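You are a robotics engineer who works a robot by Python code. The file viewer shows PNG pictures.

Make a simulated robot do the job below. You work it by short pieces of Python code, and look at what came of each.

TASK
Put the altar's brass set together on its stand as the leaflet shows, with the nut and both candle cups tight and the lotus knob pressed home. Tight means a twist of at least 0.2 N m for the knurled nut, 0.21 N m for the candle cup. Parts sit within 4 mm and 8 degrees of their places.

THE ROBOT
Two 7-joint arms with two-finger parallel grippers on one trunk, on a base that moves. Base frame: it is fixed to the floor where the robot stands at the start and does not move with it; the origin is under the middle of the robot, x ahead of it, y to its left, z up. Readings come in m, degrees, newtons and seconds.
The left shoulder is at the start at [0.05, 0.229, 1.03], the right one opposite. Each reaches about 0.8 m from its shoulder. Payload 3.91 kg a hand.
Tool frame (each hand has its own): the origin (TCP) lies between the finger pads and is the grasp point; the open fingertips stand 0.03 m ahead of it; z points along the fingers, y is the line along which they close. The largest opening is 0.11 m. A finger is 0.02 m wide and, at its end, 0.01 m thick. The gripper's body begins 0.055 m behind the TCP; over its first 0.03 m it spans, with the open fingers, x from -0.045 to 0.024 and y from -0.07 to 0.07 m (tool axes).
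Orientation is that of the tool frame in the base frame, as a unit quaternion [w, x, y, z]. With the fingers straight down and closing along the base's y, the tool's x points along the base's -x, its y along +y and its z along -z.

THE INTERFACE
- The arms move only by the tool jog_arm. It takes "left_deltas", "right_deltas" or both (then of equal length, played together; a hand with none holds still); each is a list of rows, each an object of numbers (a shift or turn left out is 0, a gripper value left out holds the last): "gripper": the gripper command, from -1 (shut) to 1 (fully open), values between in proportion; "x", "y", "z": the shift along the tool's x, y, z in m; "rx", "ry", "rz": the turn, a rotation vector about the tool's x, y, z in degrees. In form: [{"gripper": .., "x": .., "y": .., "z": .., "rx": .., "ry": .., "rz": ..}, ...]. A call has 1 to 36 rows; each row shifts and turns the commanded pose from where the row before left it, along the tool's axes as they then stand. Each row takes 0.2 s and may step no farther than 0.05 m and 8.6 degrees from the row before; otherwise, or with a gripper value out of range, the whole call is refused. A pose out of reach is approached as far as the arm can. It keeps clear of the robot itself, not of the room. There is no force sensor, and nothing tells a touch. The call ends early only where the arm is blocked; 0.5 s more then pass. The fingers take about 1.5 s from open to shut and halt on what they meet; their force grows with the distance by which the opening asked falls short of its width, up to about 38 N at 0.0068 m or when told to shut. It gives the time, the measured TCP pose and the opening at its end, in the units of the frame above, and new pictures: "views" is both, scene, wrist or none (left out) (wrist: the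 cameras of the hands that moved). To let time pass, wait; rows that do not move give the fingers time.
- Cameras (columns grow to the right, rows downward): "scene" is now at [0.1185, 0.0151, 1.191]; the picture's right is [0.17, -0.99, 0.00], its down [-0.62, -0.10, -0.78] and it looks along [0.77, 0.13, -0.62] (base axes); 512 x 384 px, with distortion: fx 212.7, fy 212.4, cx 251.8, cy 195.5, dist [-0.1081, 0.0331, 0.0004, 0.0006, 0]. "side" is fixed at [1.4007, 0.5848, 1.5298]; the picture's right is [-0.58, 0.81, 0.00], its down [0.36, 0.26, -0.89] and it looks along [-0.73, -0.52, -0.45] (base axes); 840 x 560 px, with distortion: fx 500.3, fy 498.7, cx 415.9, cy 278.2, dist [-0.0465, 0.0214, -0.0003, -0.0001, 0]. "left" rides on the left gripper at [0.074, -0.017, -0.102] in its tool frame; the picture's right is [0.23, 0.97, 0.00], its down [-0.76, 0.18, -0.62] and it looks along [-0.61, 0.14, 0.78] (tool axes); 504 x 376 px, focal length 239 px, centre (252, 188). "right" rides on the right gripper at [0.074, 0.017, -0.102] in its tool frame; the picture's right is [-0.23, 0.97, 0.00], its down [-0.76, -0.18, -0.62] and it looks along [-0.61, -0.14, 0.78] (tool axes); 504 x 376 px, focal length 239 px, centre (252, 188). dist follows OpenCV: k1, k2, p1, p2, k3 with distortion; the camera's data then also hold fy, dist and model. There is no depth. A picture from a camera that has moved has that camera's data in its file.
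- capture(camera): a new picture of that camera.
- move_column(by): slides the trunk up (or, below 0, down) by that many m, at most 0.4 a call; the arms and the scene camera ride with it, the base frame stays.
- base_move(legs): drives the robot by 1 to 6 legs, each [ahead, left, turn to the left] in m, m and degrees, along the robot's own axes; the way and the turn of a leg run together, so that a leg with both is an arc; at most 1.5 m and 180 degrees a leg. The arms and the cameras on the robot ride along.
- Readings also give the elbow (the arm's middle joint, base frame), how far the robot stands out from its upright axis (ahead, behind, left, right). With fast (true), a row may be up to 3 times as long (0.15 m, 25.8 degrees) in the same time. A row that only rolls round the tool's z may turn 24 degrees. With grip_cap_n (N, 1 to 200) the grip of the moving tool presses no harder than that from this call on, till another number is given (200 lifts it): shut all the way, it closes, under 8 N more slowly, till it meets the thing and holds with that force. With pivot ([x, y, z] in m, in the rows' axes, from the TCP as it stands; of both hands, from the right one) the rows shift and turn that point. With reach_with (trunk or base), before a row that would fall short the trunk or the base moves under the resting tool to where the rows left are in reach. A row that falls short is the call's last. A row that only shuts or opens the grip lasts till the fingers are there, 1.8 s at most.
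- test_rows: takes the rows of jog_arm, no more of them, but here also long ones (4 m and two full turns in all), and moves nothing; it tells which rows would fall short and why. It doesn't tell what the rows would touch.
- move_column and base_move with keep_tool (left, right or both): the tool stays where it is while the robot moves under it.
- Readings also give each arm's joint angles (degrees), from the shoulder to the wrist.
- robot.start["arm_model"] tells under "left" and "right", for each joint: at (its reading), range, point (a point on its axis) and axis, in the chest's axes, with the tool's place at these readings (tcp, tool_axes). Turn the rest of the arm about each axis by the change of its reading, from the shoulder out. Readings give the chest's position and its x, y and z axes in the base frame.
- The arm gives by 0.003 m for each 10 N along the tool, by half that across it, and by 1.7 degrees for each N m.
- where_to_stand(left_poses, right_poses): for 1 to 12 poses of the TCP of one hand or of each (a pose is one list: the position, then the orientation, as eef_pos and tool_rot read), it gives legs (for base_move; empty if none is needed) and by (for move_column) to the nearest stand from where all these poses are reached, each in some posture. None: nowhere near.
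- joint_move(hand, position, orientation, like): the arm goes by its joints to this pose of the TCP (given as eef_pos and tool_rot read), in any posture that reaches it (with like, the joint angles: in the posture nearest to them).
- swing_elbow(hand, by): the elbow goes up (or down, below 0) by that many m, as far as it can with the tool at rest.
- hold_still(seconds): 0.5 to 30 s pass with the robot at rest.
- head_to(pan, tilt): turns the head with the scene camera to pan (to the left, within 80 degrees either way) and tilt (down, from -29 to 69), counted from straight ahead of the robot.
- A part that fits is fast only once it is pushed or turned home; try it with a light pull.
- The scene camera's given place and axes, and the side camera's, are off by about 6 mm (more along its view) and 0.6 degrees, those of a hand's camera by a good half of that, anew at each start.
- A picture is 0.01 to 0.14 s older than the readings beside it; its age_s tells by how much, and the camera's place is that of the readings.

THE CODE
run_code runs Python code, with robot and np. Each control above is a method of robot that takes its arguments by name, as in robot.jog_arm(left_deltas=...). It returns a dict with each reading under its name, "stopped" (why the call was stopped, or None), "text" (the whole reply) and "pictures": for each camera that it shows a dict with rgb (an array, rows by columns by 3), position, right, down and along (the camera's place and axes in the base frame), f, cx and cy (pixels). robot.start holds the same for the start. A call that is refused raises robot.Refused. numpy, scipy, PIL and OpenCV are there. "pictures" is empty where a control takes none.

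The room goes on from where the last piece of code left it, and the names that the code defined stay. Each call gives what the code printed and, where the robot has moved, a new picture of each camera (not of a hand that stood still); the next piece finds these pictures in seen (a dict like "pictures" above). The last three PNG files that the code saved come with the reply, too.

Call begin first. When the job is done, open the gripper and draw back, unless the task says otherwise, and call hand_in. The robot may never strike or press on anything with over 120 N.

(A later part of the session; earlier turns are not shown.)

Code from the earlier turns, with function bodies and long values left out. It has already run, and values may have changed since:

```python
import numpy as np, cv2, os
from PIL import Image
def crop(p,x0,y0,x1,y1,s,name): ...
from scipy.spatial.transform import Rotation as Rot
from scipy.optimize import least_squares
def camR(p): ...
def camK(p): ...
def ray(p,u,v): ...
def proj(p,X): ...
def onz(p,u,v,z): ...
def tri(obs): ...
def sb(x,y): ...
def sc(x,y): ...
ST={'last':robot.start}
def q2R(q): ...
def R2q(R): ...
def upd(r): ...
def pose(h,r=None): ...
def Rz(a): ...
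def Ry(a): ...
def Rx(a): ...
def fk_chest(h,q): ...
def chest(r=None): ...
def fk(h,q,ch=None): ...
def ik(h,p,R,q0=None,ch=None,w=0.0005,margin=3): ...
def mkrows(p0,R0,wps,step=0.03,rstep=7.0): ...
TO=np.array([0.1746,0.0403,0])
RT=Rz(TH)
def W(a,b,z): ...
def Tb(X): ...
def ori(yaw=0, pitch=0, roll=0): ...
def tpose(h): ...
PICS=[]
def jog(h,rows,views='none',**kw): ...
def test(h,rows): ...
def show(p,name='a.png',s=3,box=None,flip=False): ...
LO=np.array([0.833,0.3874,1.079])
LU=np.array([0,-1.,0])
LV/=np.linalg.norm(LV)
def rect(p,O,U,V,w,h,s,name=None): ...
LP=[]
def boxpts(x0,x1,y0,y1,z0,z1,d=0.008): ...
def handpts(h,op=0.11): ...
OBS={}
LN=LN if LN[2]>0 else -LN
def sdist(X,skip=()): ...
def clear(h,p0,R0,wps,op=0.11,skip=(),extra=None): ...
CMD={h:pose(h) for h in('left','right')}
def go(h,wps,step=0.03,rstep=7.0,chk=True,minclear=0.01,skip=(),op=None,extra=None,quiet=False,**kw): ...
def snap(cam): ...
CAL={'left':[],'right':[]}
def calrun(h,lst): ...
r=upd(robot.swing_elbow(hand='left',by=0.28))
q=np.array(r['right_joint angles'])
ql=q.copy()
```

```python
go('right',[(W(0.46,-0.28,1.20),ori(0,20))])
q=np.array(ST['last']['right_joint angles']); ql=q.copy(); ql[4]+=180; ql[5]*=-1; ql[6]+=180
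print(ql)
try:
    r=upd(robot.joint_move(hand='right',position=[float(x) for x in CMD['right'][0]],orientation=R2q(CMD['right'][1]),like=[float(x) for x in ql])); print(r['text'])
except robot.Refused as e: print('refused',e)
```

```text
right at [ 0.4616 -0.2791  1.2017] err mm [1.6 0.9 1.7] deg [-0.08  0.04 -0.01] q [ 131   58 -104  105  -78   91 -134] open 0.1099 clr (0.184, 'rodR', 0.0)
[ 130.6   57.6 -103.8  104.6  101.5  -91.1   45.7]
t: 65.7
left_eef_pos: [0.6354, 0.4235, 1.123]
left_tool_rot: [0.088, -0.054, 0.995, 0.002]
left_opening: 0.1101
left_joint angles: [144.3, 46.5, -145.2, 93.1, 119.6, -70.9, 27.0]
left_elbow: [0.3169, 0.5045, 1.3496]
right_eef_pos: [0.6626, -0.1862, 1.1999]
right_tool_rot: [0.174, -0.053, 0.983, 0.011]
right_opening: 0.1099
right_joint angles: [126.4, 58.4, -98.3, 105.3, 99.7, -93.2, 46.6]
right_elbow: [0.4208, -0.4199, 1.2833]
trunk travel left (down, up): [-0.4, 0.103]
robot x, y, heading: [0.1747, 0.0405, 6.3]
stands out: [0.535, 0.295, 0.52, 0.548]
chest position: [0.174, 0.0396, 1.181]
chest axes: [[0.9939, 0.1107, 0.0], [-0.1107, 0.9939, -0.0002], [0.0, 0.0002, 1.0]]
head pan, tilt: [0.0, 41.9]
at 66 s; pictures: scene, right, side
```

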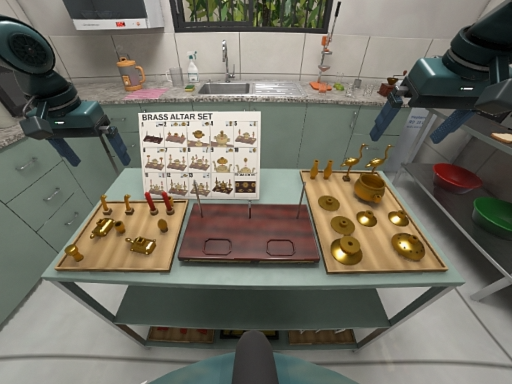

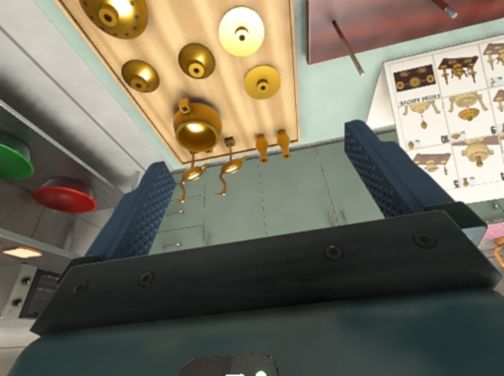

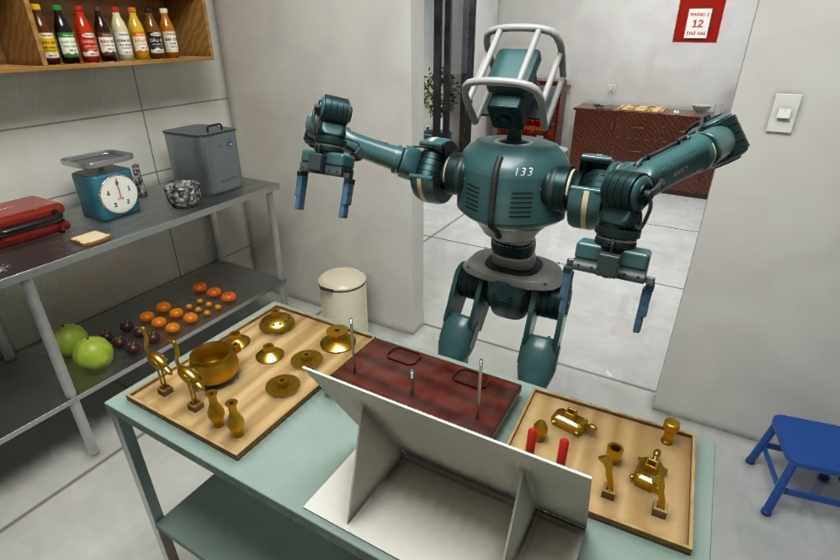

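```python
go('right',[(W(0.58,-0.05,1.10),ori(20,30))])
calrun('right',[(0.2,0.05,0.18,20,35,0),(0.2,0.05,0.18,20,35,-45),(0.2,0.05,0.18,20,35,-90),(0.2,0.07,0.19,30,35,-130),(0.2,0.1,0.19,45,40,-80),(0.2,0.12,0.2,45,45,-20),(0.17,0.12,0.2,45,50,40),(0.2,0.05,0.18,20,35,45),(0.2,0.05,0.19,15,35,85),(0.15,0.03,0.18,-10,50,40),(0.15,0.03,0.18,-20,50,-20),(0.13,0.08,0.2,10,60,0),(0.25,0.03,0.2,0,20,0),(0.2,0.08,0.27,15,30,0),(0.22,0.05,0.15,20,35,10)])
```

```text
right at [ 0.5804 -0.0499  1.099 ] err mm [ 0.4  0.1 -1. ] deg [-0.09 -0.14 -0.09] q [ 109   23 -101   86   86  -66   46] open 0.1099 clr (0.0946, 'rodR', 0.94)
right at [0.6342 0.0153 1.0547] err mm [-1.1  0.6  1.1] deg [ 0.04  0.22 -0.07] q [ 101   10 -102   68   80  -58   45] open 0.1099 clr (0.0904, 'rodL', 1.0)
right at [0.635  0.0146 1.0521] err mm [-0.3 -0.1 -1.5] deg [ 0.14 -0.23 -0.17] q [ 102    9 -105   68   82  -56    1] open 0.1099 clr (0.0879, 'rodL', 0.27)
right at [0.6357 0.0168 1.0531] err mm [ 0.4  2.2 -0.5] deg [-0.02 -0.08  0.07] q [ 103    9 -106   68   83  -55  -45] open 0.1099 clr (0.0864, 'rodC', 0.73)
right at [0.638  0.0146 1.062 ] err mm [ 0.1 -0.9  0.2] deg [0.02 0.02 0.  ] q [ 102   11 -103   67   88  -53 -100] open 0.1099 clr (0.0866, 'rodC', 0.0)
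right at [0.6468 0.0141 1.0507] err mm [ 0.9  0.4 -1. ] deg [ 0.06 -0.04 -0.16] q [ 97  15 -99  66  94 -46 -73] open 0.1099 clr (0.0886, 'rodC', 1.0)
right at [0.6318 0.0203 1.046 ] err mm [-0.5  0.3 -1.6] deg [ 0.    0.24 -0.17] q [  98   18 -104   73   90  -38   -5] open 0.1099 clr (0.0673, 'rodR', 0.67)
right at [0.6396 0.0127 1.0603] err mm [ 0.5  1.  -0.4] deg [-0.18  0.27  0.01] q [  97   20 -101   75   87  -35   55] open 0.1099 clr (0.0717, 'rodR', 0.07)
right at [0.6358 0.0149 1.054 ] err mm [0.5 0.2 0.4] deg [ 0.12  0.03 -0.19] q [ 104    9 -107   68   84  -54   91] open 0.1099 clr (0.0842, 'rodR', 0.0)
right at [0.628  0.0221 1.0633] err mm [0.9 0.3 1.5] deg [-0.21  0.07 -0.08] q [ 105    7 -106   69   82  -58  138] open 0.1099 clr (0.0912, 'rodC', 0.82)
right at [0.6222 0.0555 1.0654] err mm [0.5 1.5 0.3] deg [-0.18 -0.25 -0.18] q [ 110   -8 -119   67   68  -66  135] open 0.1099 clr (0.0862, 'rodL', 1.0)
right at [0.6264 0.0783 1.0639] err mm [-1.5  1.1 -1.2] deg [-0.09  0.11  0.25] q [ 105  -17 -117   51   70  -74   74] open 0.1099 clr (0.0748, 'rodL', 1.0)
right at [0.5969 0.0507 1.0677] err mm [-0.1  0.8  1. ] deg [ 0.09 -0.27  0.24] q [ 110    5 -118   90   43  -57  101] open 0.1099 clr (0.0681, 'rodL', 0.67)
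right at [0.6389 0.0297 1.0513] err mm [ 0.2 -0.3  0.4] deg [-0.    0.04  0.24] q [ 101   -7 -106   40   96  -74   47] open 0.1099 clr (0.0711, 'rodL', 0.0)
right at [0.6035 0.0466 1.1397] err mm [ 1.6  1.6 -0.3] deg [ 0.01 -0.08 -0.04] q [ 113    3 -104   64   95  -68   47] open 0.1099 clr (0.0902, 'rodL', 0.17)
right at [0.6419 0.0243 1.0124] err mm [0.5 3.7 0.6] deg [-0.02 -0.04  0.1 ] q [ 100    6 -111   65   83  -50   57] open 0.1099 clr (0.0738, 'rodL', 1.0)
at 94 s; pictures: scene, right, side
```

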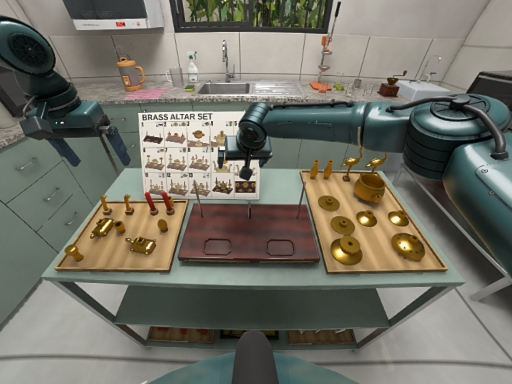

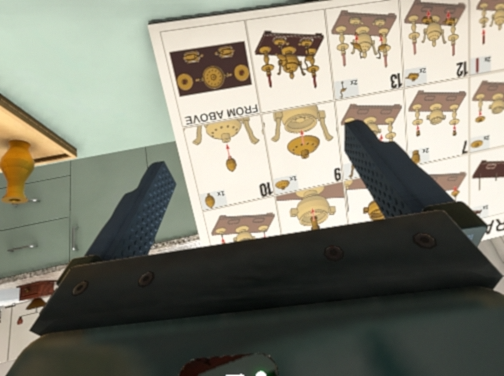

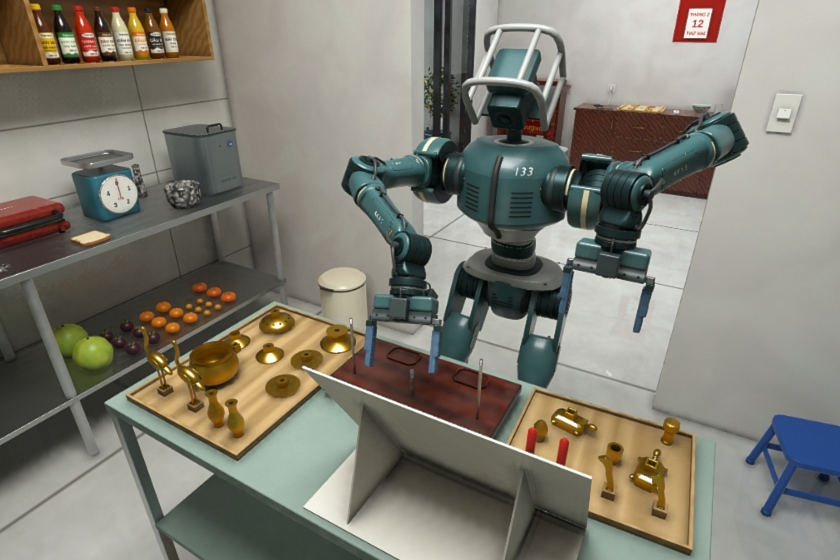

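```python
def gmask(h):
    m=np.full((376,504),255,np.uint8)
    if h=='left': poly=[(0,235),(25,190),(60,185),(110,130),(150,108),(170,115),(168,155),(138,202),(345,226),(322,180),(330,150),(355,150),(400,195),(420,240),(450,250),(504,330),(504,376),(0,376)]
    else: poly=[(0,330),(60,255),(85,245),(105,200),(145,155),(172,155),(183,185),(160,240),(375,212),(338,155),(338,117),(365,113),(410,145),(450,195),(480,200),(504,250),(504,376),(0,376)]
    cv2.fillPoly(m,[np.array(poly,np.int32)],0); m[:3]=0;m[:,:3]=0;m[:,-3:]=0
    return m
SC=2000.
def rect2(p):
    uu,vv=np.meshgrid(np.arange(int(0.42*SC))/SC,np.arange(int(0.305*SC))/SC)
    X=(LO+uu[...,None]*LU+vv[...,None]*LV).reshape(-1,3)@RT.T+TO
    px=proj(p,X).reshape(uu.shape+(2,)).astype(np.float32)
    g=cv2.cvtColor(np.asarray(p['rgb']).astype(np.uint8),cv2.COLOR_RGB2GRAY)
    im=cv2.remap(g,px[...,0],px[...,1],cv2.INTER_CUBIC); m=cv2.remap(gmask(p['cam']),px[...,0],px[...,1],cv2.INTER_NEAREST)
    return cv2.GaussianBlur(im,(0,0),1.5),m
V=CAL['left']+CAL['right']
RV=[rect2(p) for p in V]
HW=22
def l2w(u,v): return (LO+u/SC*LU+v/SC*LV)@RT.T+TO
tracks=[]; taken=np.full(RV[0][0].shape,255,np.uint8)
for ref in (15,0,29,24):
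    im,m=RV[ref]; me=cv2.erode(m,np.ones((2*HW+3,)*2,np.uint8),borderValue=0)&taken
    me[:HW+20]=0;me[-HW-20:]=0;me[:,:HW+20]=0;me[:,-HW-20:]=0
    c=cv2.goodFeaturesToTrack(im,150,0.05,22,mask=me,blockSize=15)
    if c is None: continue
    for (u,v) in c[:,0].astype(int):
        cv2.circle(taken,(int(u),int(v)),22,0,-1)
        T=im[v-HW:v+HW+1,u-HW:u+HW+1]; obs=[]
        for i,(im2,m2) in enumerate(RV):
            S=18; win=im2[v-HW-S:v+HW+S+1,u-HW-S:u+HW+S+1]
            R_=cv2.matchTemplate(win,T,cv2.TM_CCOEFF_NORMED); _,mx,_,(x,y)=cv2.minMaxLoc(R_)
            if mx<0.88 or x in(0,2*S) or y in(0,2*S): continue
            uu,vv=u+x-S,v+y-S
            if m2[vv-HW:vv+HW+1,uu-HW:uu+HW+1].min()==0: continue
            N=R_[y-1:y+2,x-1:x+2].astype(float)
            g=np.array([N[1,2]-N[1,0],N[2,1]-N[0,1]])/2; xy=(N[2,2]-N[2,0]-N[0,2]+N[0,0])/4
            Hh=np.array([[N[1,2]-2*N[1,1]+N[1,0],xy],[xy,N[2,1]-2*N[1,1]+N[0,1]]]); d=-np.linalg.solve(Hh,g)
            if np.abs(d).max()>1: continue
            obs.append((i,*proj(V[i],l2w(uu+d[0],vv+d[1]))[0]))
        if len(obs)>=5: tracks.append(((u/SC,v/SC),obs))
print(len(tracks),np.bincount([o[0] for t in tracks for o in t[1]]))
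OI=np.array([o[0] for t in tracks for o in t[1]]);OJ=np.array([j for j,t in enumerate(tracks) for o in t[1]]);OU=np.array([o[1:] for t in tracks for o in t[1]])
# nominal mounts
NOM={}
for h in('left','right'):
    ps=[p['tcp'][1].T@(p['position']-p['tcp'][0]) for p in CAL[h]]; Rs=Rot.from_matrix([p['tcp'][1].T@camR(p) for p in CAL[h]])
    NOM[h]=(np.mean(ps,0),Rs.mean().as_matrix()); print(h,NOM[h],np.std(ps,0))
from scipy.sparse import lil_matrix
nV,nT=len(V),len(tracks); hi=np.array([0 if p['cam']=='left' else 1 for p in V])
def unpack(x):
    return x[:12].reshape(2,6),x[12:18].reshape(2,3),x[18:21],x[21:21+6*nV].reshape(nV,6),x[21+6*nV:].reshape(nT,2)
UV0=np.array([t[0] for t in tracks])
Pm=np.array([p['tcp'][0] for p in V]);Rm=np.array([p['tcp'][1] for p in V])
def model(x):
    mo,intr,pl,dv,uv=unpack(x)
    Rt=Rot.from_rotvec(dv[:,3:]).as_matrix()@Rm; Pt=Pm+dv[:,:3]
    cp=np.array([NOM[h][0]+mo[i,:3] for i,h in enumerate(('left','right'))]); cR=np.array([NOM[h][1]@Rot.from_rotvec(mo[i,3:]).as_matrix() for i,h in enumerate(('left','right'))])
    C=Pt+np.einsum('nij,nj->ni',Rt,cp[hi]); RC=Rt@cR[hi]
    w=UV0+uv; X=(LO+w[:,:1]*LU+w[:,1:]*LV+(pl[0]+pl[1]*w[:,:1]+pl[2]*w[:,1:])*LN)@RT.T+TO
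    return Pt,Rt,cp,cR,C,RC,X
def resid(x):
    mo,intr,pl,dv,uv=unpack(x); Pt,Rt,cp,cR,C,RC,X=model(x)
    Xc=np.einsum('nji,nj->ni',RC[OI],X[OJ]-C[OI]); k=intr[hi[OI]]
    px=Xc[:,:2]/Xc[:,2:]*(239.2+k[:,:1])+np.array([251.5,187.5])+k[:,1:]
    return np.r_[((px-OU)/0.15).ravel(),(dv/np.array([7e-4]*3+[2.5e-3]*3)).ravel(),(intr/np.array([1,1,1.])).ravel()]
nx=21+6*nV+2*nT; nr=2*len(OI)+6*nV+6
Sp=lil_matrix((nr,nx),dtype=int)
for n,(i,j) in enumerate(zip(OI,OJ)):
    Sp[2*n:2*n+2,:21]=1;Sp[2*n:2*n+2,21+6*i:27+6*i]=1;Sp[2*n:2*n+2,21+6*nV+2*j:23+6*nV+2*j]=1
for n in range(6*nV): Sp[2*len(OI)+n,21+n]=1
for n in range(6): Sp[2*len(OI)+6*nV+n,12+n]=1
from scipy.optimize._numdiff import approx_derivative,group_columns
grp=group_columns(Sp)
x=np.zeros(nx)
for it in range(8):
    r_=resid(x);J=approx_derivative(resid,x,method='2-point',abs_step=1e-7,sparsity=(Sp,grp)).toarray()
    w=np.ones(nr); 
    if it>1: w[:2*len(OI)]=1/np.sqrt(1+(r_[:2*len(OI)]/1.5)**2)
    Jw=J*w[:,None]; Hs=Jw.T@Jw; x-=np.linalg.solve(Hs,Jw.T@(r_*w))
mo,intr,pl,dv,uv=unpack(x); sd=np.sqrt(np.diag(np.linalg.inv(Hs)))
print('px med',np.median(np.abs(resid(x)[:2*len(OI)]))*0.15)
print('mount mm',mo[:,:3]*1000,'deg',np.degrees(mo[:,3:]),'sd',sd[:3]*1000,np.degrees(sd[3:6]));print('intr',intr,sd[12:18],'plane',pl)
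Pt,Rt,cp,cR,C,RC,X=model(x)
for k,h in enumerate(('left','right')):
    m=hi==k; dc=np.array([Pt[i]-V[i]['cmd'][0] for i in np.where(m)[0]]); dr=np.degrees([Rot.from_matrix(Rt[i]@V[i]['cmd'][1].T).as_rotvec() for i in np.where(m)[0]])
    print(h,'true-reading sd',dv[m,:3].std(0)*1000,np.degrees(dv[m,3:].std(0)),'true-cmd mean',dc.mean(0)*1000,'sd',dc.std(0)*1000,dr.mean(0),dr.std(0))
```

```text
222 [119  97 118 159 140 129 129 109  80 102  65  67 105 138 166 179 172 141 140 127 120 170 158  94  72  59  88 114 113 197 138]
left (array([ 0.074 , -0.0169, -0.1011]), array([[ 0.2274, -0.7614, -0.607 ],
       [ 0.9738,  0.1781,  0.1414],
       [ 0.0005, -0.6233,  0.782 ]])) [0.0012 0.001  0.0009]
right (array([ 0.0739,  0.0175, -0.1019]), array([[-0.2268, -0.7617, -0.6069],
       [ 0.9739, -0.1774, -0.1413],
       [-0.    , -0.6232,  0.7821]])) [0.0013 0.001  0.0009]
px med 0.028669939375802755
mount mm [[ 1.8021 -1.7797 -1.9631]
 [ 1.3419 -1.3006  2.6279]] deg [[-0.244   0.3736 -0.0974]
 [ 0.2427  0.1475  0.0133]] sd [0.2415 0.2363 0.591 ] [0.0429 0.0565 0.0568]
intr [[ 0.053   0.0142  0.0647]
 [-0.0959 -0.0014 -0.02  ]] [0.1102 0.0543 0.0913 0.1298 0.0669 0.1139] plane [-0.0005  0.0098 -0.0043]
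left true-reading sd [0.6482 0.4024 0.5388] [0.0413 0.0478 0.0876] true-cmd mean [-1.0303 -1.3026  1.1127] sd [0.6677 0.6089 0.8038] [-0.1025  0.0591 -0.1348] [0.1483 0.1553 0.1692]
right true-reading sd [0.3746 0.6403 0.7656] [0.0538 0.0423 0.055 ] true-cmd mean [ 0.0733  0.8649 -0.0664] sd [0.5594 1.1691 0.5535] [-0.0184 -0.0004 -0.0097] [0.1187 0.168  0.1429]
at 94 s; pictures: none, as the robot has not moved
```

```python
MOUNT={'left':(cp[0].copy(),cR[0].copy()),'right':(cp[1].copy(),cR[1].copy())}
def setcam(p,tp=None,tR=None):
    h=p['cam']; tp=p['tcp'][0] if tp is None else tp; tR=p['tcp'][1] if tR is None else tR
    R=tR@MOUNT[h][1]; p['position']=tp+tR@MOUNT[h][0]; p['right'],p['down'],p['along']=R.T; p['cx'],p['cy'],p['f']=251.5,187.5,239.2; p['T']=(tp,tR)
for i,p in enumerate(V): setcam(p,Pt[i],Rt[i])
LEAF3D=X.copy(); LEAFPL=pl.copy()
# align my record of the commanded pose with the true one
CMD['left']=(CMD['left'][0]+np.array([-1.0,-1.3,1.1])/1000, Rot.from_rotvec(np.radians([-0.1,0.06,-0.13])).as_matrix()@CMD['left'][1])
def snap(cam):
    p=robot.capture(camera=cam)['pictures'][cam]
    p=dict(p); p['cam']=cam
    if cam in('left','right'):
        p['tcp']=pose(cam); p['cmd']=CMD[cam]; p['q']=ST['last'][cam+'_joint angles']; p['op']=ST['last'][cam+'_opening']; p['pos0']=p['position']; setcam(p)
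    else: p['cx']-=.5;p['cy']-=.5; p['head']=ST['last']['head pan, tilt']
    p['id']=len(PICS); PICS.append(p); return p
def view(p,name='a.png',s=3,box=(0,0,504,260),flip=True,marks=None,lines=None,ticks=True):
    x0,y0,x1,y1=[int(round(b)) for b in box]
    rgb=np.asarray(p['rgb']).astype(np.uint8)
    Wd,H=int((x1-x0)*s),int((y1-y0)*s)
    if flip: f=lambda u:np.stack([(x1-.5-u[...,0])*s-.5,(y1-.5-u[...,1])*s-.5],-1); M=np.array([[-1/s,0,x1-.5-.5/s],[0,-1/s,y1-.5-.5/s]])
    else: f=lambda u:np.stack([(u[...,0]-x0+.5)*s-.5,(u[...,1]-y0+.5)*s-.5],-1); M=np.array([[1/s,0,x0-.5+.5/s],[0,1/s,y0-.5+.5/s]])
    im=cv2.warpAffine(rgb,M,(Wd,H),flags=cv2.INTER_CUBIC|cv2.WARP_INVERSE_MAP)
    if lines is not None:
        for L in lines:
            cv2.polylines(im,[np.round(f(proj(p,L))*16).astype(np.int32)],False,(0,255,255),1,cv2.LINE_AA,4)
    if marks is not None:
        for u in f(proj(p,marks)): cv2.drawMarker(im,(int(round(u[0])),int(round(u[1]))),(255,0,255),cv2.MARKER_CROSS,9,1)
    if name:
        Image.fromarray(im).save(name); VIEWS[name[0]]=(p,M)
    return im
VIEWS={}
def px(n,x,y):
    p,M=VIEWS[n]; u=M@np.array([x,y,1.]); return (p,u[0],u[1])
SR=[]
for pos,o in [((0.56,-0.10,1.04),(0,10)),((0.55,-0.33,0.99),(0,5)),((0.68,-0.33,1.04),(0,15))]:
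    go('right',[(W(*pos),ori(*o))]); SR.append(snap('right'))
view(SR[0],'a.png');view(SR[1],'b.png');view(SR[2],'c.png');
```

```text
right at [ 0.5591 -0.0992  1.04  ] err mm [-0.9  0.8  0. ] deg [-0.1   0.01  0.03] q [ 109   21 -110   79  102  -75   54] open 0.1099 clr (0.0153, 'rodR', 0.83)
Traceback (most recent call last):
  File "code14", line 37, in <module>
    go('right',[(W(*pos),ori(*o))]); SR.append(snap('right'))
    ~~^^^^^^^^^^^^^^^^^^^^^^^^^^^^^
  File "code9", line 48, in go
    if c[0]<minclear: raise RuntimeError('clearance %s'%(c,))
                      ^^^^^^^^^^^^^^^^^^^^^^^^^^^^^^^^^^^^^^^
RuntimeError: clearance (-0.0005, 'rodR', 0.48)
at 95 s; pictures: scene, right, side
```

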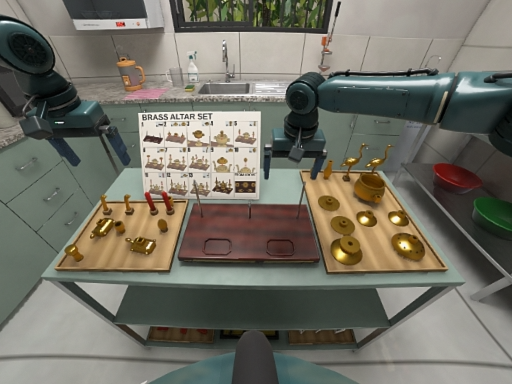

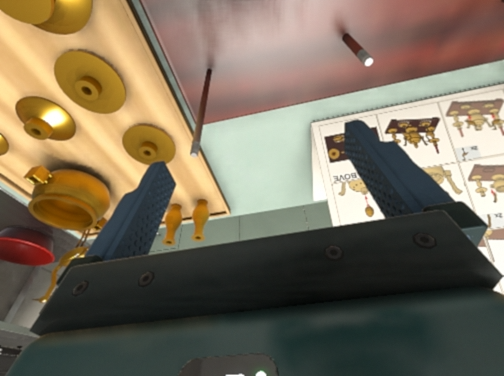

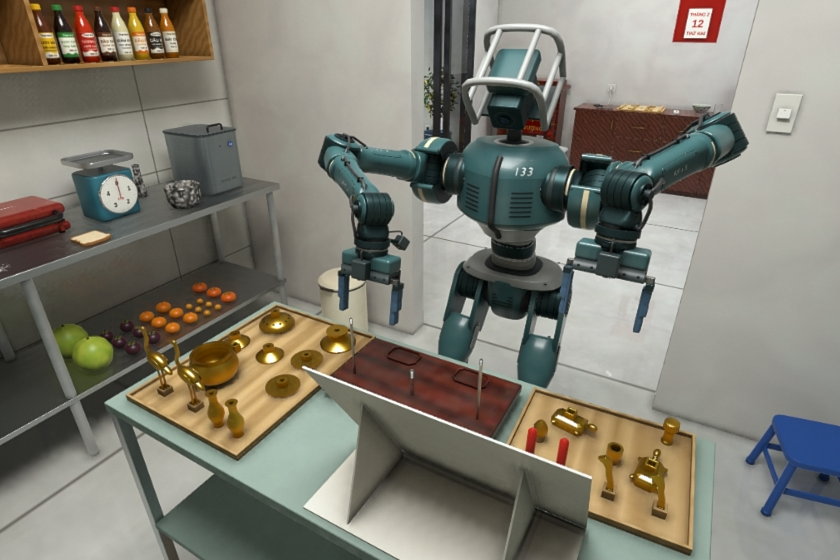

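```python
go('right',[(W(0.55,-0.28,1.05),ori(0,5)),(W(0.50,-0.29,0.96),ori(0,0))]); SR.append(snap('right'))
go('right',[(W(0.50,-0.42,0.96),ori(0,0))]); SR.append(snap('right'))
go('right',[(W(0.63,-0.33,0.99),ori(0,8))]); SR.append(snap('right'))
view(SR[1],'a.png');view(SR[2],'b.png');view(SR[3],'c.png');
```

```text
right at [ 0.4981 -0.2896  0.9593] err mm [-1.9  0.4 -0.7] deg [-0.13 -0.22  0.14] q [ 104   50 -116   92   99  -75   38] open 0.1099 clr (0.0229, 'rodR', 0.0)
right at [ 0.4993 -0.4201  0.9608] err mm [-0.7 -0.1  0.8] deg [-0.01 -0.23  0.14] q [ 104   61 -116   81   99  -77   17] open 0.1099 clr (0.03, 'trayRparts', 1.0)
right at [ 0.6311 -0.3289  0.9916] err mm [1.1 1.1 1.6] deg [0.01 0.07 0.15] q [ 100   34 -113   52  105  -74   15] open 0.1099 clr (0.03, 'trayRparts', 0.0)
at 101 s; pictures: scene, right, side, a.png, b.png, c.png
```

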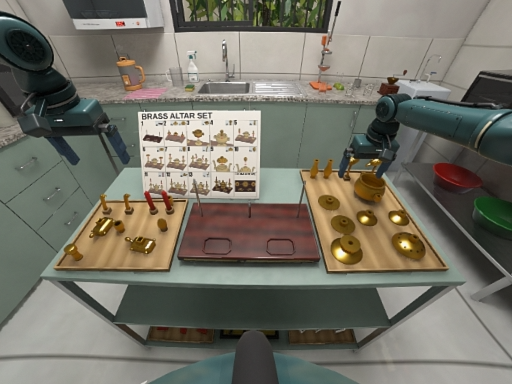

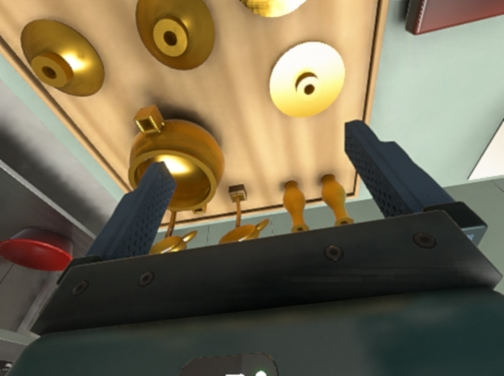

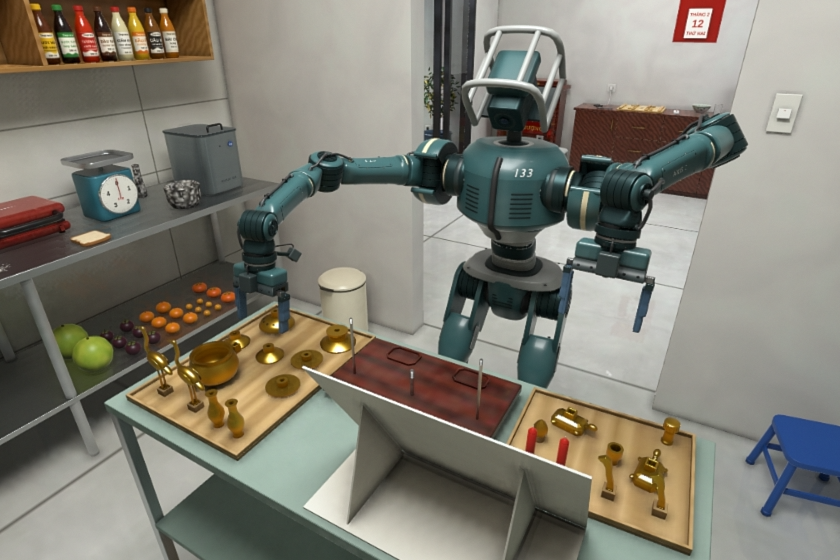

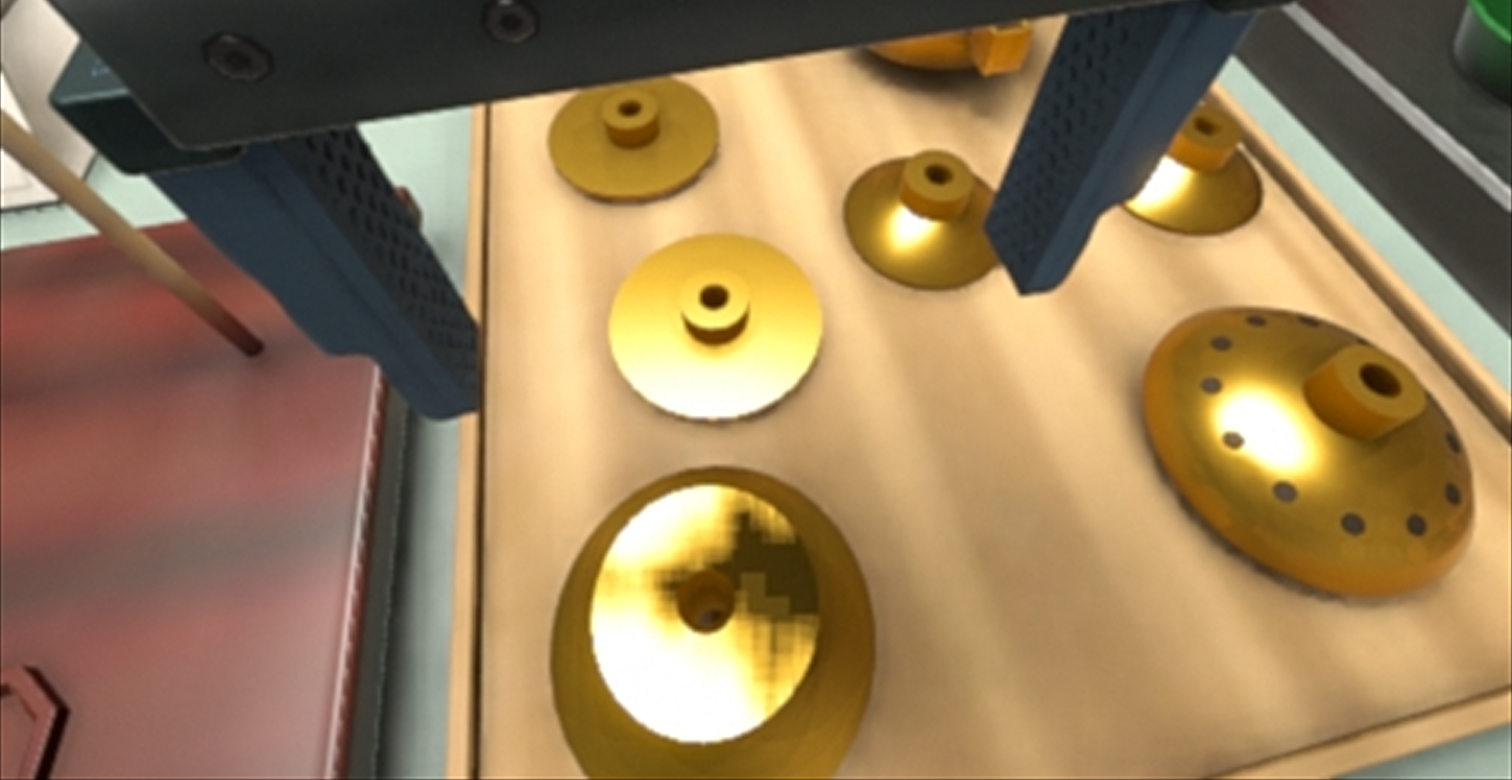

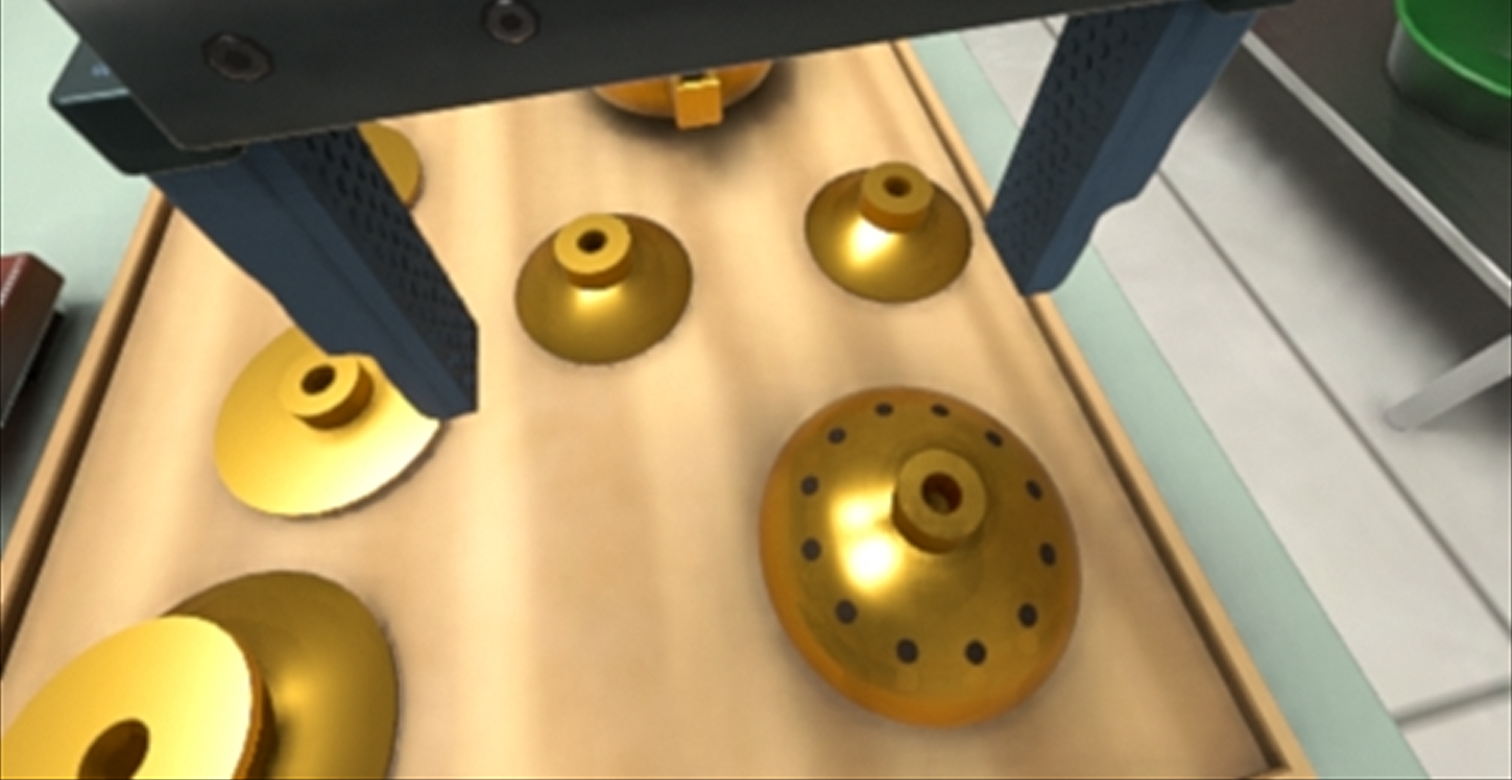

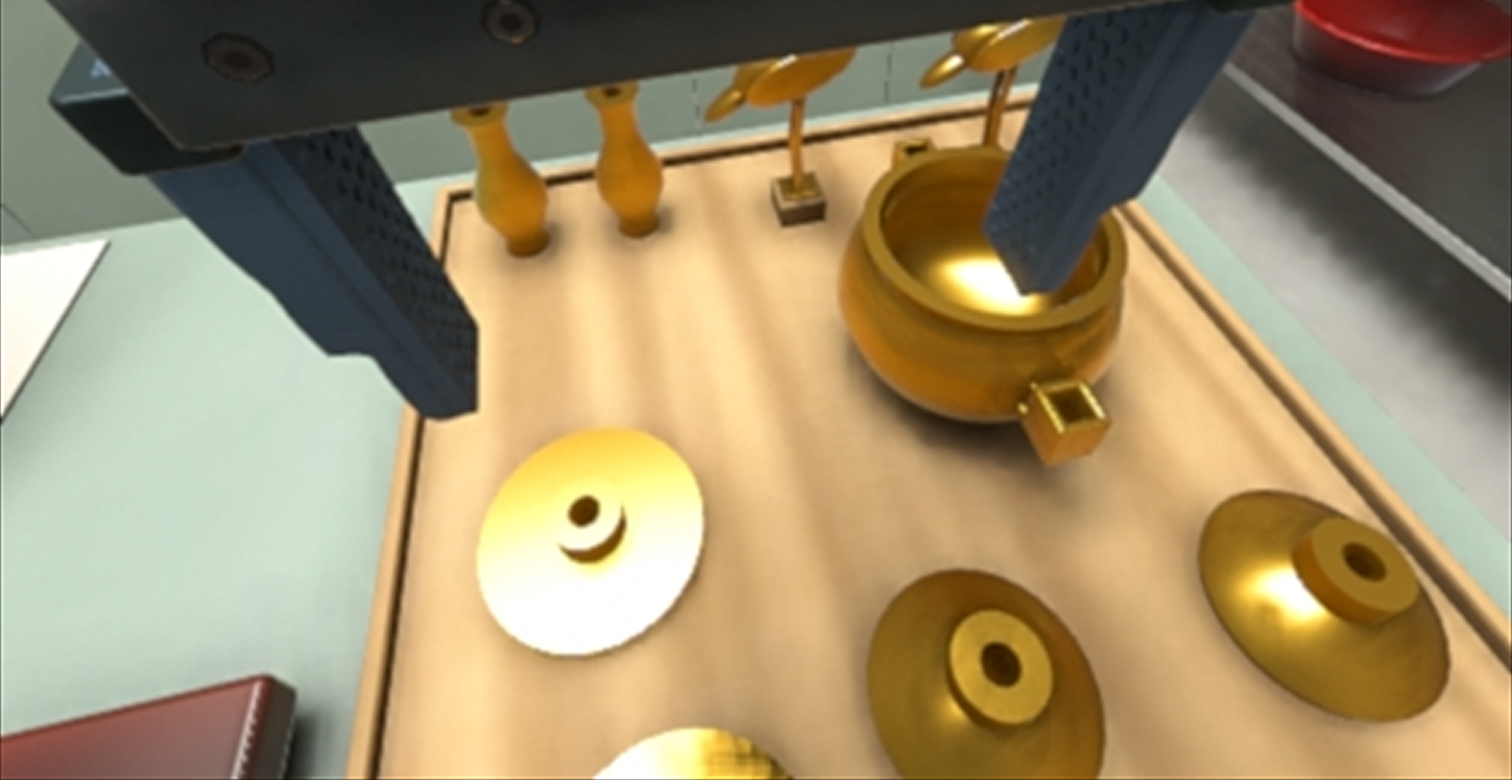

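```python
def T3(*obs):
    X,res=tri(obs); return Tb(X),np.round(np.abs(res).max(),1)
print('footA',T3(px('a',938,175),px('b',591,240),px('c',1000,663)))
print('footB',T3(px('a',1207,125),px('b',897,187),px('c',1363,562)))
print('panNear',T3(px('a',713,296),px('b',318,381)))
print('panFar',T3(px('a',630,108),px('c',584,511)))
print('lid',T3(px('a',1380,379),px('b',941,493)))
print('cfoot',T3(px('a',705,602),px('b',114,756)))
from scipy.ndimage import map_coordinates,gaussian_filter
def smooth(p,sig=0.5):
    k='sm%.1f'%sig
    if k not in p: p[k]=np.stack([gaussian_filter(np.asarray(p['rgb'],float)[...,c],sig) for c in range(3)],0)
    return p[k]
def edges(p,U,N,rng=2.0,thr=6,mask=True,sig=0.5):
    t=np.arange(-rng-.5,rng+.51,0.1); Q=U[:,None,:]+t[None,:,None]*N[:,None,:]
    I=np.stack([map_coordinates(c,[Q[...,1],Q[...,0]],order=3,mode='nearest') for c in smooth(p,sig)],-1)
    G=np.linalg.norm(I[:,10:]-I[:,:-10],axis=-1); tt=t[5:-5]; k=G.argmax(1); g=G.max(1)
    H,Wd=p['rgb'].shape[:2]
    ok=(g>thr)&(k>0)&(k<len(tt)-1)&(U[:,0]>2)&(U[:,0]<Wd-3)&(U[:,1]>2)&(U[:,1]<H-3)
    if mask and p['cam'] in('left','right'):
        m=gmask(p['cam']); ok&=m[np.clip(U[:,1].astype(int),0,H-1),np.clip(U[:,0].astype(int),0,Wd-1)]>0
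    return tt[k],ok
def circ(c,r,n=72,a0=0,a1=360):
    t=np.radians(np.linspace(a0,a1,n+1)); return (np.array(c)+r*np.stack([np.cos(t),np.sin(t),0*t],1))@RT.T+TO
def fitcurve(fn,x0,pics,free=None,rngs=(4,2.5,1.5,1.2),mask=True,thr=6,verbose=True):
    # fn(x,p)-> list of world polylines
    x=np.array(x0,float); free=np.arange(len(x)) if free is None else np.array(free)
    for rng in rngs:
        data=[]
        for p in pics:
            for j,L in enumerate(fn(x,p)):
                U=proj(p,L); Tn=np.gradient(U,axis=0); N=np.stack([Tn[:,1],-Tn[:,0]],1); N/=np.linalg.norm(N,axis=1)[:,None]+1e-12
                d,ok=edges(p,U,N,rng,thr,mask); data.append((p,j,ok,(U+d[:,None]*N)[ok],N[ok]))
        def f(y):
            z=x.copy(); z[free]=y; cache={}
            out=[]
            for p,j,ok,E,N in data:
                if id(p) not in cache: cache[id(p)]=fn(z,p)
                if ok.any(): out.append(((proj(p,cache[id(p)][j][ok])-E)*N).sum(1))
            return np.concatenate(out)
        s=least_squares(f,x[free],loss='cauchy',f_scale=max(0.25,rng/5),x_scale=0.001); x[free]=s.x
    res=f(s.x)
    if verbose: print('  fit',x,'n',len(res),'med px %.2f'%np.median(np.abs(res)))
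    return x
def fitcirc(c,r,pics,free=None,**kw):
    return fitcurve(lambda x,p:[circ(x[:3],x[3])],[*c,r],pics,free,**kw)
def rad(c,n,x,y):
    p,u,v=px(n,x,y); X=Tb(onz(p,u,v,c[2])); return np.hypot(*(X-c)[:2])
fa=T3(px('a',938,175),px('b',591,240),px('c',1000,663))[0]; print(rad(fa,'c',1019,668),rad(fa,'c',1053,672))
pf=T3(px('a',630,108),px('c',584,511))[0]; print(rad(pf,'c',599,508),rad(pf,'c',624,510))
```

```text
footA (array([ 0.5837, -0.3811,  0.8564]), np.float64(1.1))
footB (array([ 0.5833, -0.4945,  0.857 ]), np.float64(0.6))
panNear (array([ 0.5555, -0.2886,  0.8458]), np.float64(0.4))
panFar (array([ 0.6587, -0.2719,  0.8443]), np.float64(0.4))
lid (array([ 0.4702, -0.4623,  0.8737]), np.float64(0.2))
cfoot (array([ 0.4595, -0.2692,  0.8655]), np.float64(0.6))
0.005809115391540938 0.014606889601392238
0.005379854152127772 0.0138212336684065
at 101 s; pictures: none, as the robot has not moved
```

```python
PS=SR[1:4]; L=[]; FIT={}
for n,c,cs in [('footA',(0.5837,-0.3811),[(0.8564,0.0055),(0.8564,0.0146),(0.829,0.036)]),('footB',(0.5833,-0.4945),[(0.8564,0.0055),(0.8564,0.0146),(0.829,0.036)]),
   ('panN',(0.5555,-0.2886),[(0.845,0.0053),(0.845,0.0135),(0.831,0.042)]),('panF',(0.6587,-0.2719),[(0.845,0.0053),(0.845,0.0135),(0.831,0.042)]),
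   ('lid',(0.4702,-0.4623),[(0.8737,0.0055),(0.8737,0.0125),(0.832,0.052)]),('cfoot',(0.4595,-0.2692),[(0.8655,0.007),(0.8655,0.030),(0.829,0.05)])]:
    print(n); FIT[n]=[]
    for z,r_ in cs:
        x=fitcirc((*c,z),r_,PS,rngs=(2,1.5,1.2) if r_<0.02 else (6,4,2,1.2)); L.append(circ(x[:3],x[3])); FIT[n].append(x)
view(SR[1],'a.png',lines=L);view(SR[2],'b.png',lines=L);
```

```text
footA
  fit [ 0.5835 -0.3807  0.8563  0.0049] n 176 med px 0.11
  fit [ 0.5833 -0.3808  0.8562  0.0131] n 165 med px 0.12
  fit [ 0.5833 -0.3816  0.8299  0.0344] n 154 med px 0.27
footB
  fit [ 0.5835 -0.4947  0.858   0.0053] n 136 med px 0.16
  fit [ 0.5825 -0.4938  0.8585  0.0136] n 119 med px 0.27
  fit [ 0.5835 -0.4947  0.8301  0.0338] n 147 med px 0.24
panN
  fit [ 0.5553 -0.2887  0.8463  0.005 ] n 118 med px 0.01
  fit [ 0.5554 -0.289   0.8457  0.0121] n 113 med px 0.19
  fit [ 0.5559 -0.2887  0.8319  0.0383] n 129 med px 0.13
panF
  fit [ 0.6585 -0.2723  0.8446  0.005 ] n 101 med px 0.09
  fit [ 0.6581 -0.2722  0.8445  0.0123] n 93 med px 0.21
  fit [ 0.6625 -0.2709  0.8222  0.04  ] n 117 med px 0.11
lid
  fit [ 0.4702 -0.4625  0.8733  0.0051] n 146 med px 0.09
  fit [ 0.4703 -0.4625  0.8731  0.0111] n 134 med px 0.09
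  fit [ 0.4717 -0.4645  0.8286  0.0482] n 102 med px 0.11
cfoot
  fit [ 0.4594 -0.2695  0.8661  0.0069] n 108 med px 0.10
  fit [ 0.4593 -0.2693  0.8656  0.0273] n 108 med px 0.18
  fit [ 0.4594 -0.2695  0.8294  0.0451] n 82 med px 0.10
at 101 s; pictures: a.png, b.png
```

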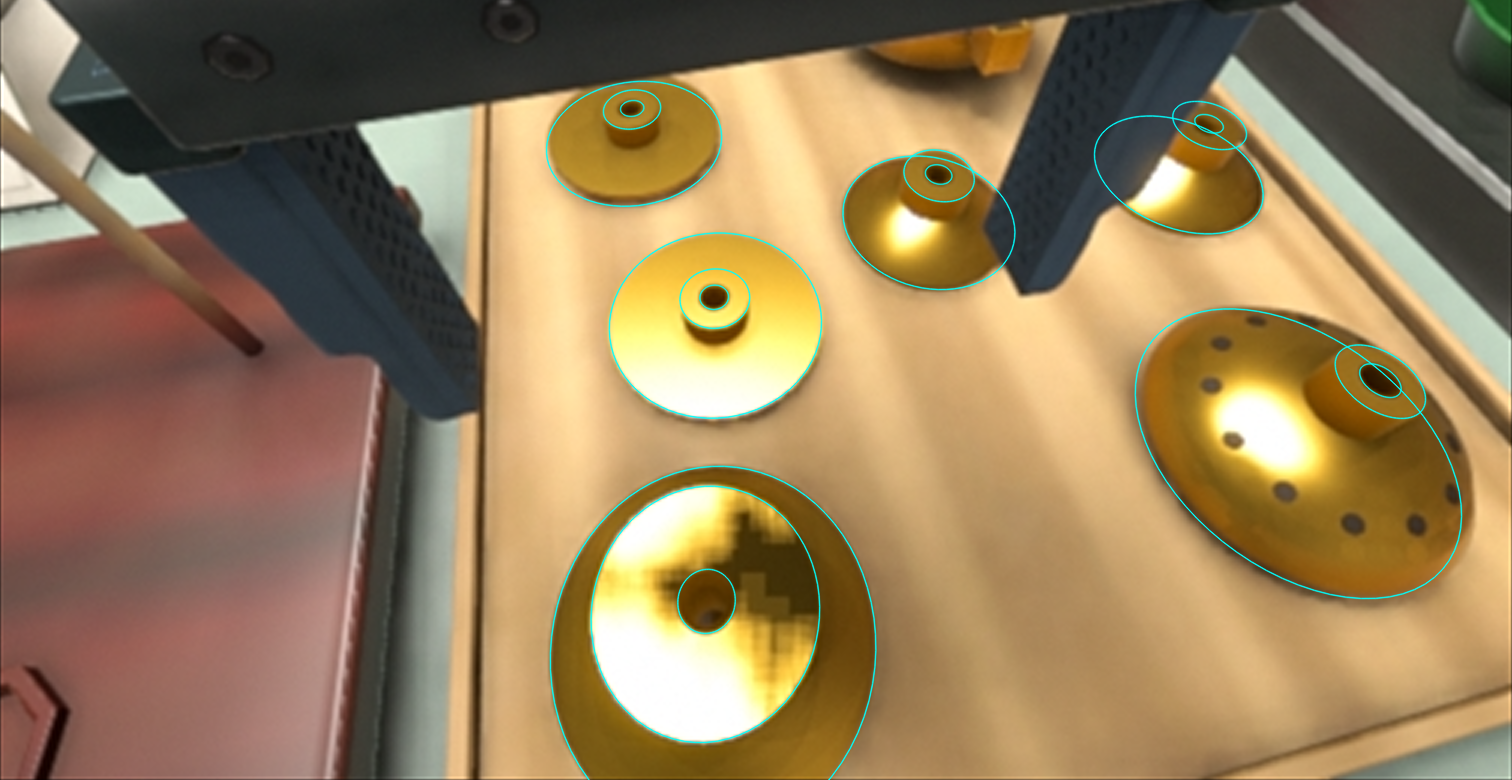

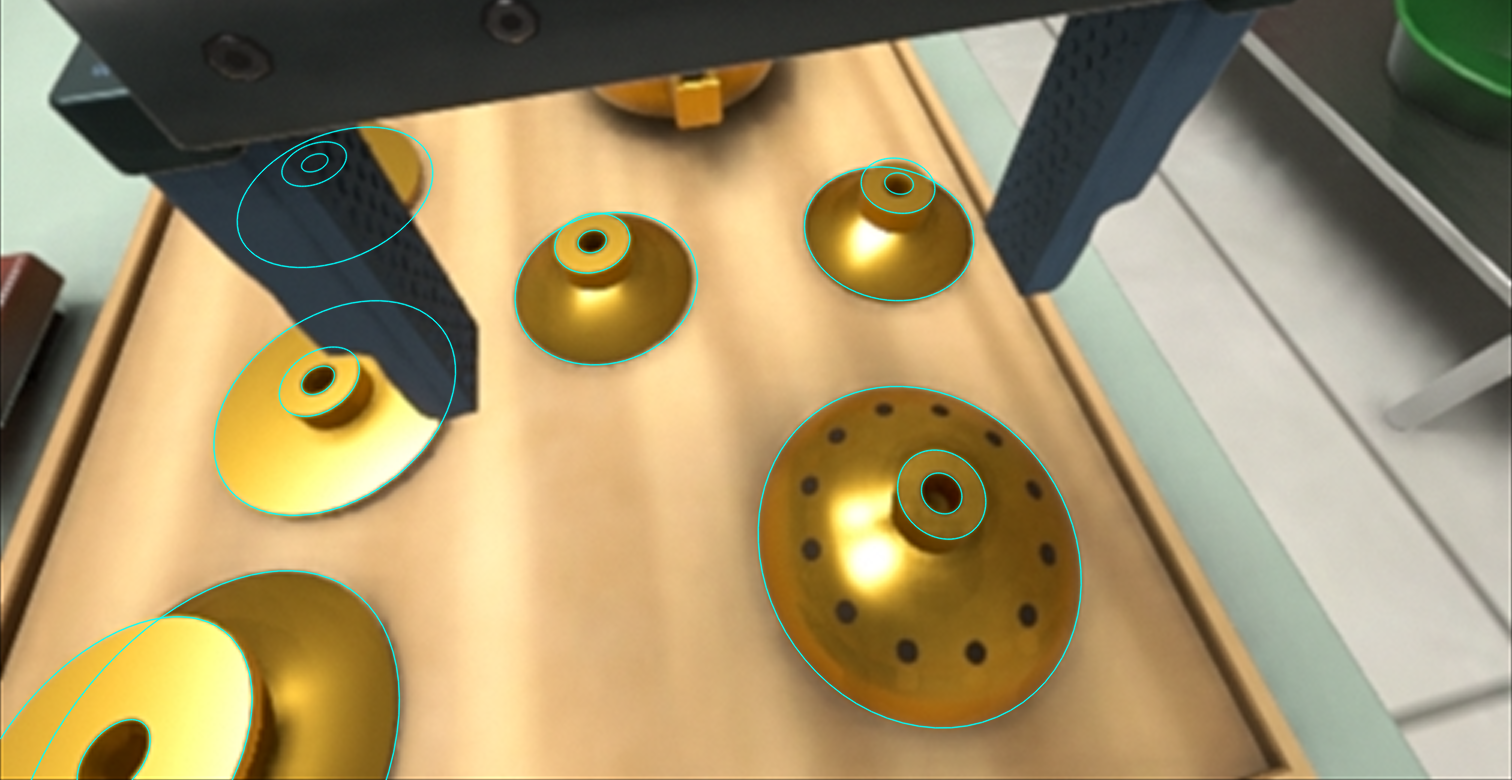

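```python
OBS['trayRparts']=(0.52,-0.38,0.17,0.8,0.876); OBS['bowl']=(0.69,-0.43,0.085,0.8,0.905)
go('right',[(W(0.50,-0.33,0.99),ori(0,10)),(W(0.40,-0.37,0.925),ori(0,35))]); SR.append(snap('right'))
go('right',[(W(0.47,-0.20,0.97),ori(10,25)),(W(0.49,-0.10,0.96),ori(20,25))]); SR.append(snap('right'))
go('right',[(W(0.47,0.06,0.96),ori(10,25))]); SR.append(snap('right'))
view(SR[4],'a.png');view(SR[5],'b.png');view(SR[6],'c.png');
```

```text
right at [ 0.4002 -0.371   0.9267] err mm [ 0.2 -1.   1.7] deg [-0.05 -0.2  -0.16] q [ 104   92 -125  130   46  -49   54] open 0.1099 clr (0.0187, 'trayRparts', 2.0)
right at [ 0.4882 -0.1016  0.9603] err mm [-1.8 -1.6  0.3] deg [-0.08  0.06  0.12] q [ 100   36 -111  110   70  -59   62] open 0.1099 clr (0.0187, 'trayRparts', 0.0)
right at [0.4693 0.0612 0.961 ] err mm [-0.7  1.2  1. ] deg [-0.17 -0.21 -0.19] q [  98    6 -107   95   70  -70   86] open 0.1099 clr (0.0287, 'rodR', 0.0)
at 108 s; pictures: scene, right, side, a.png, b.png, c.png
```

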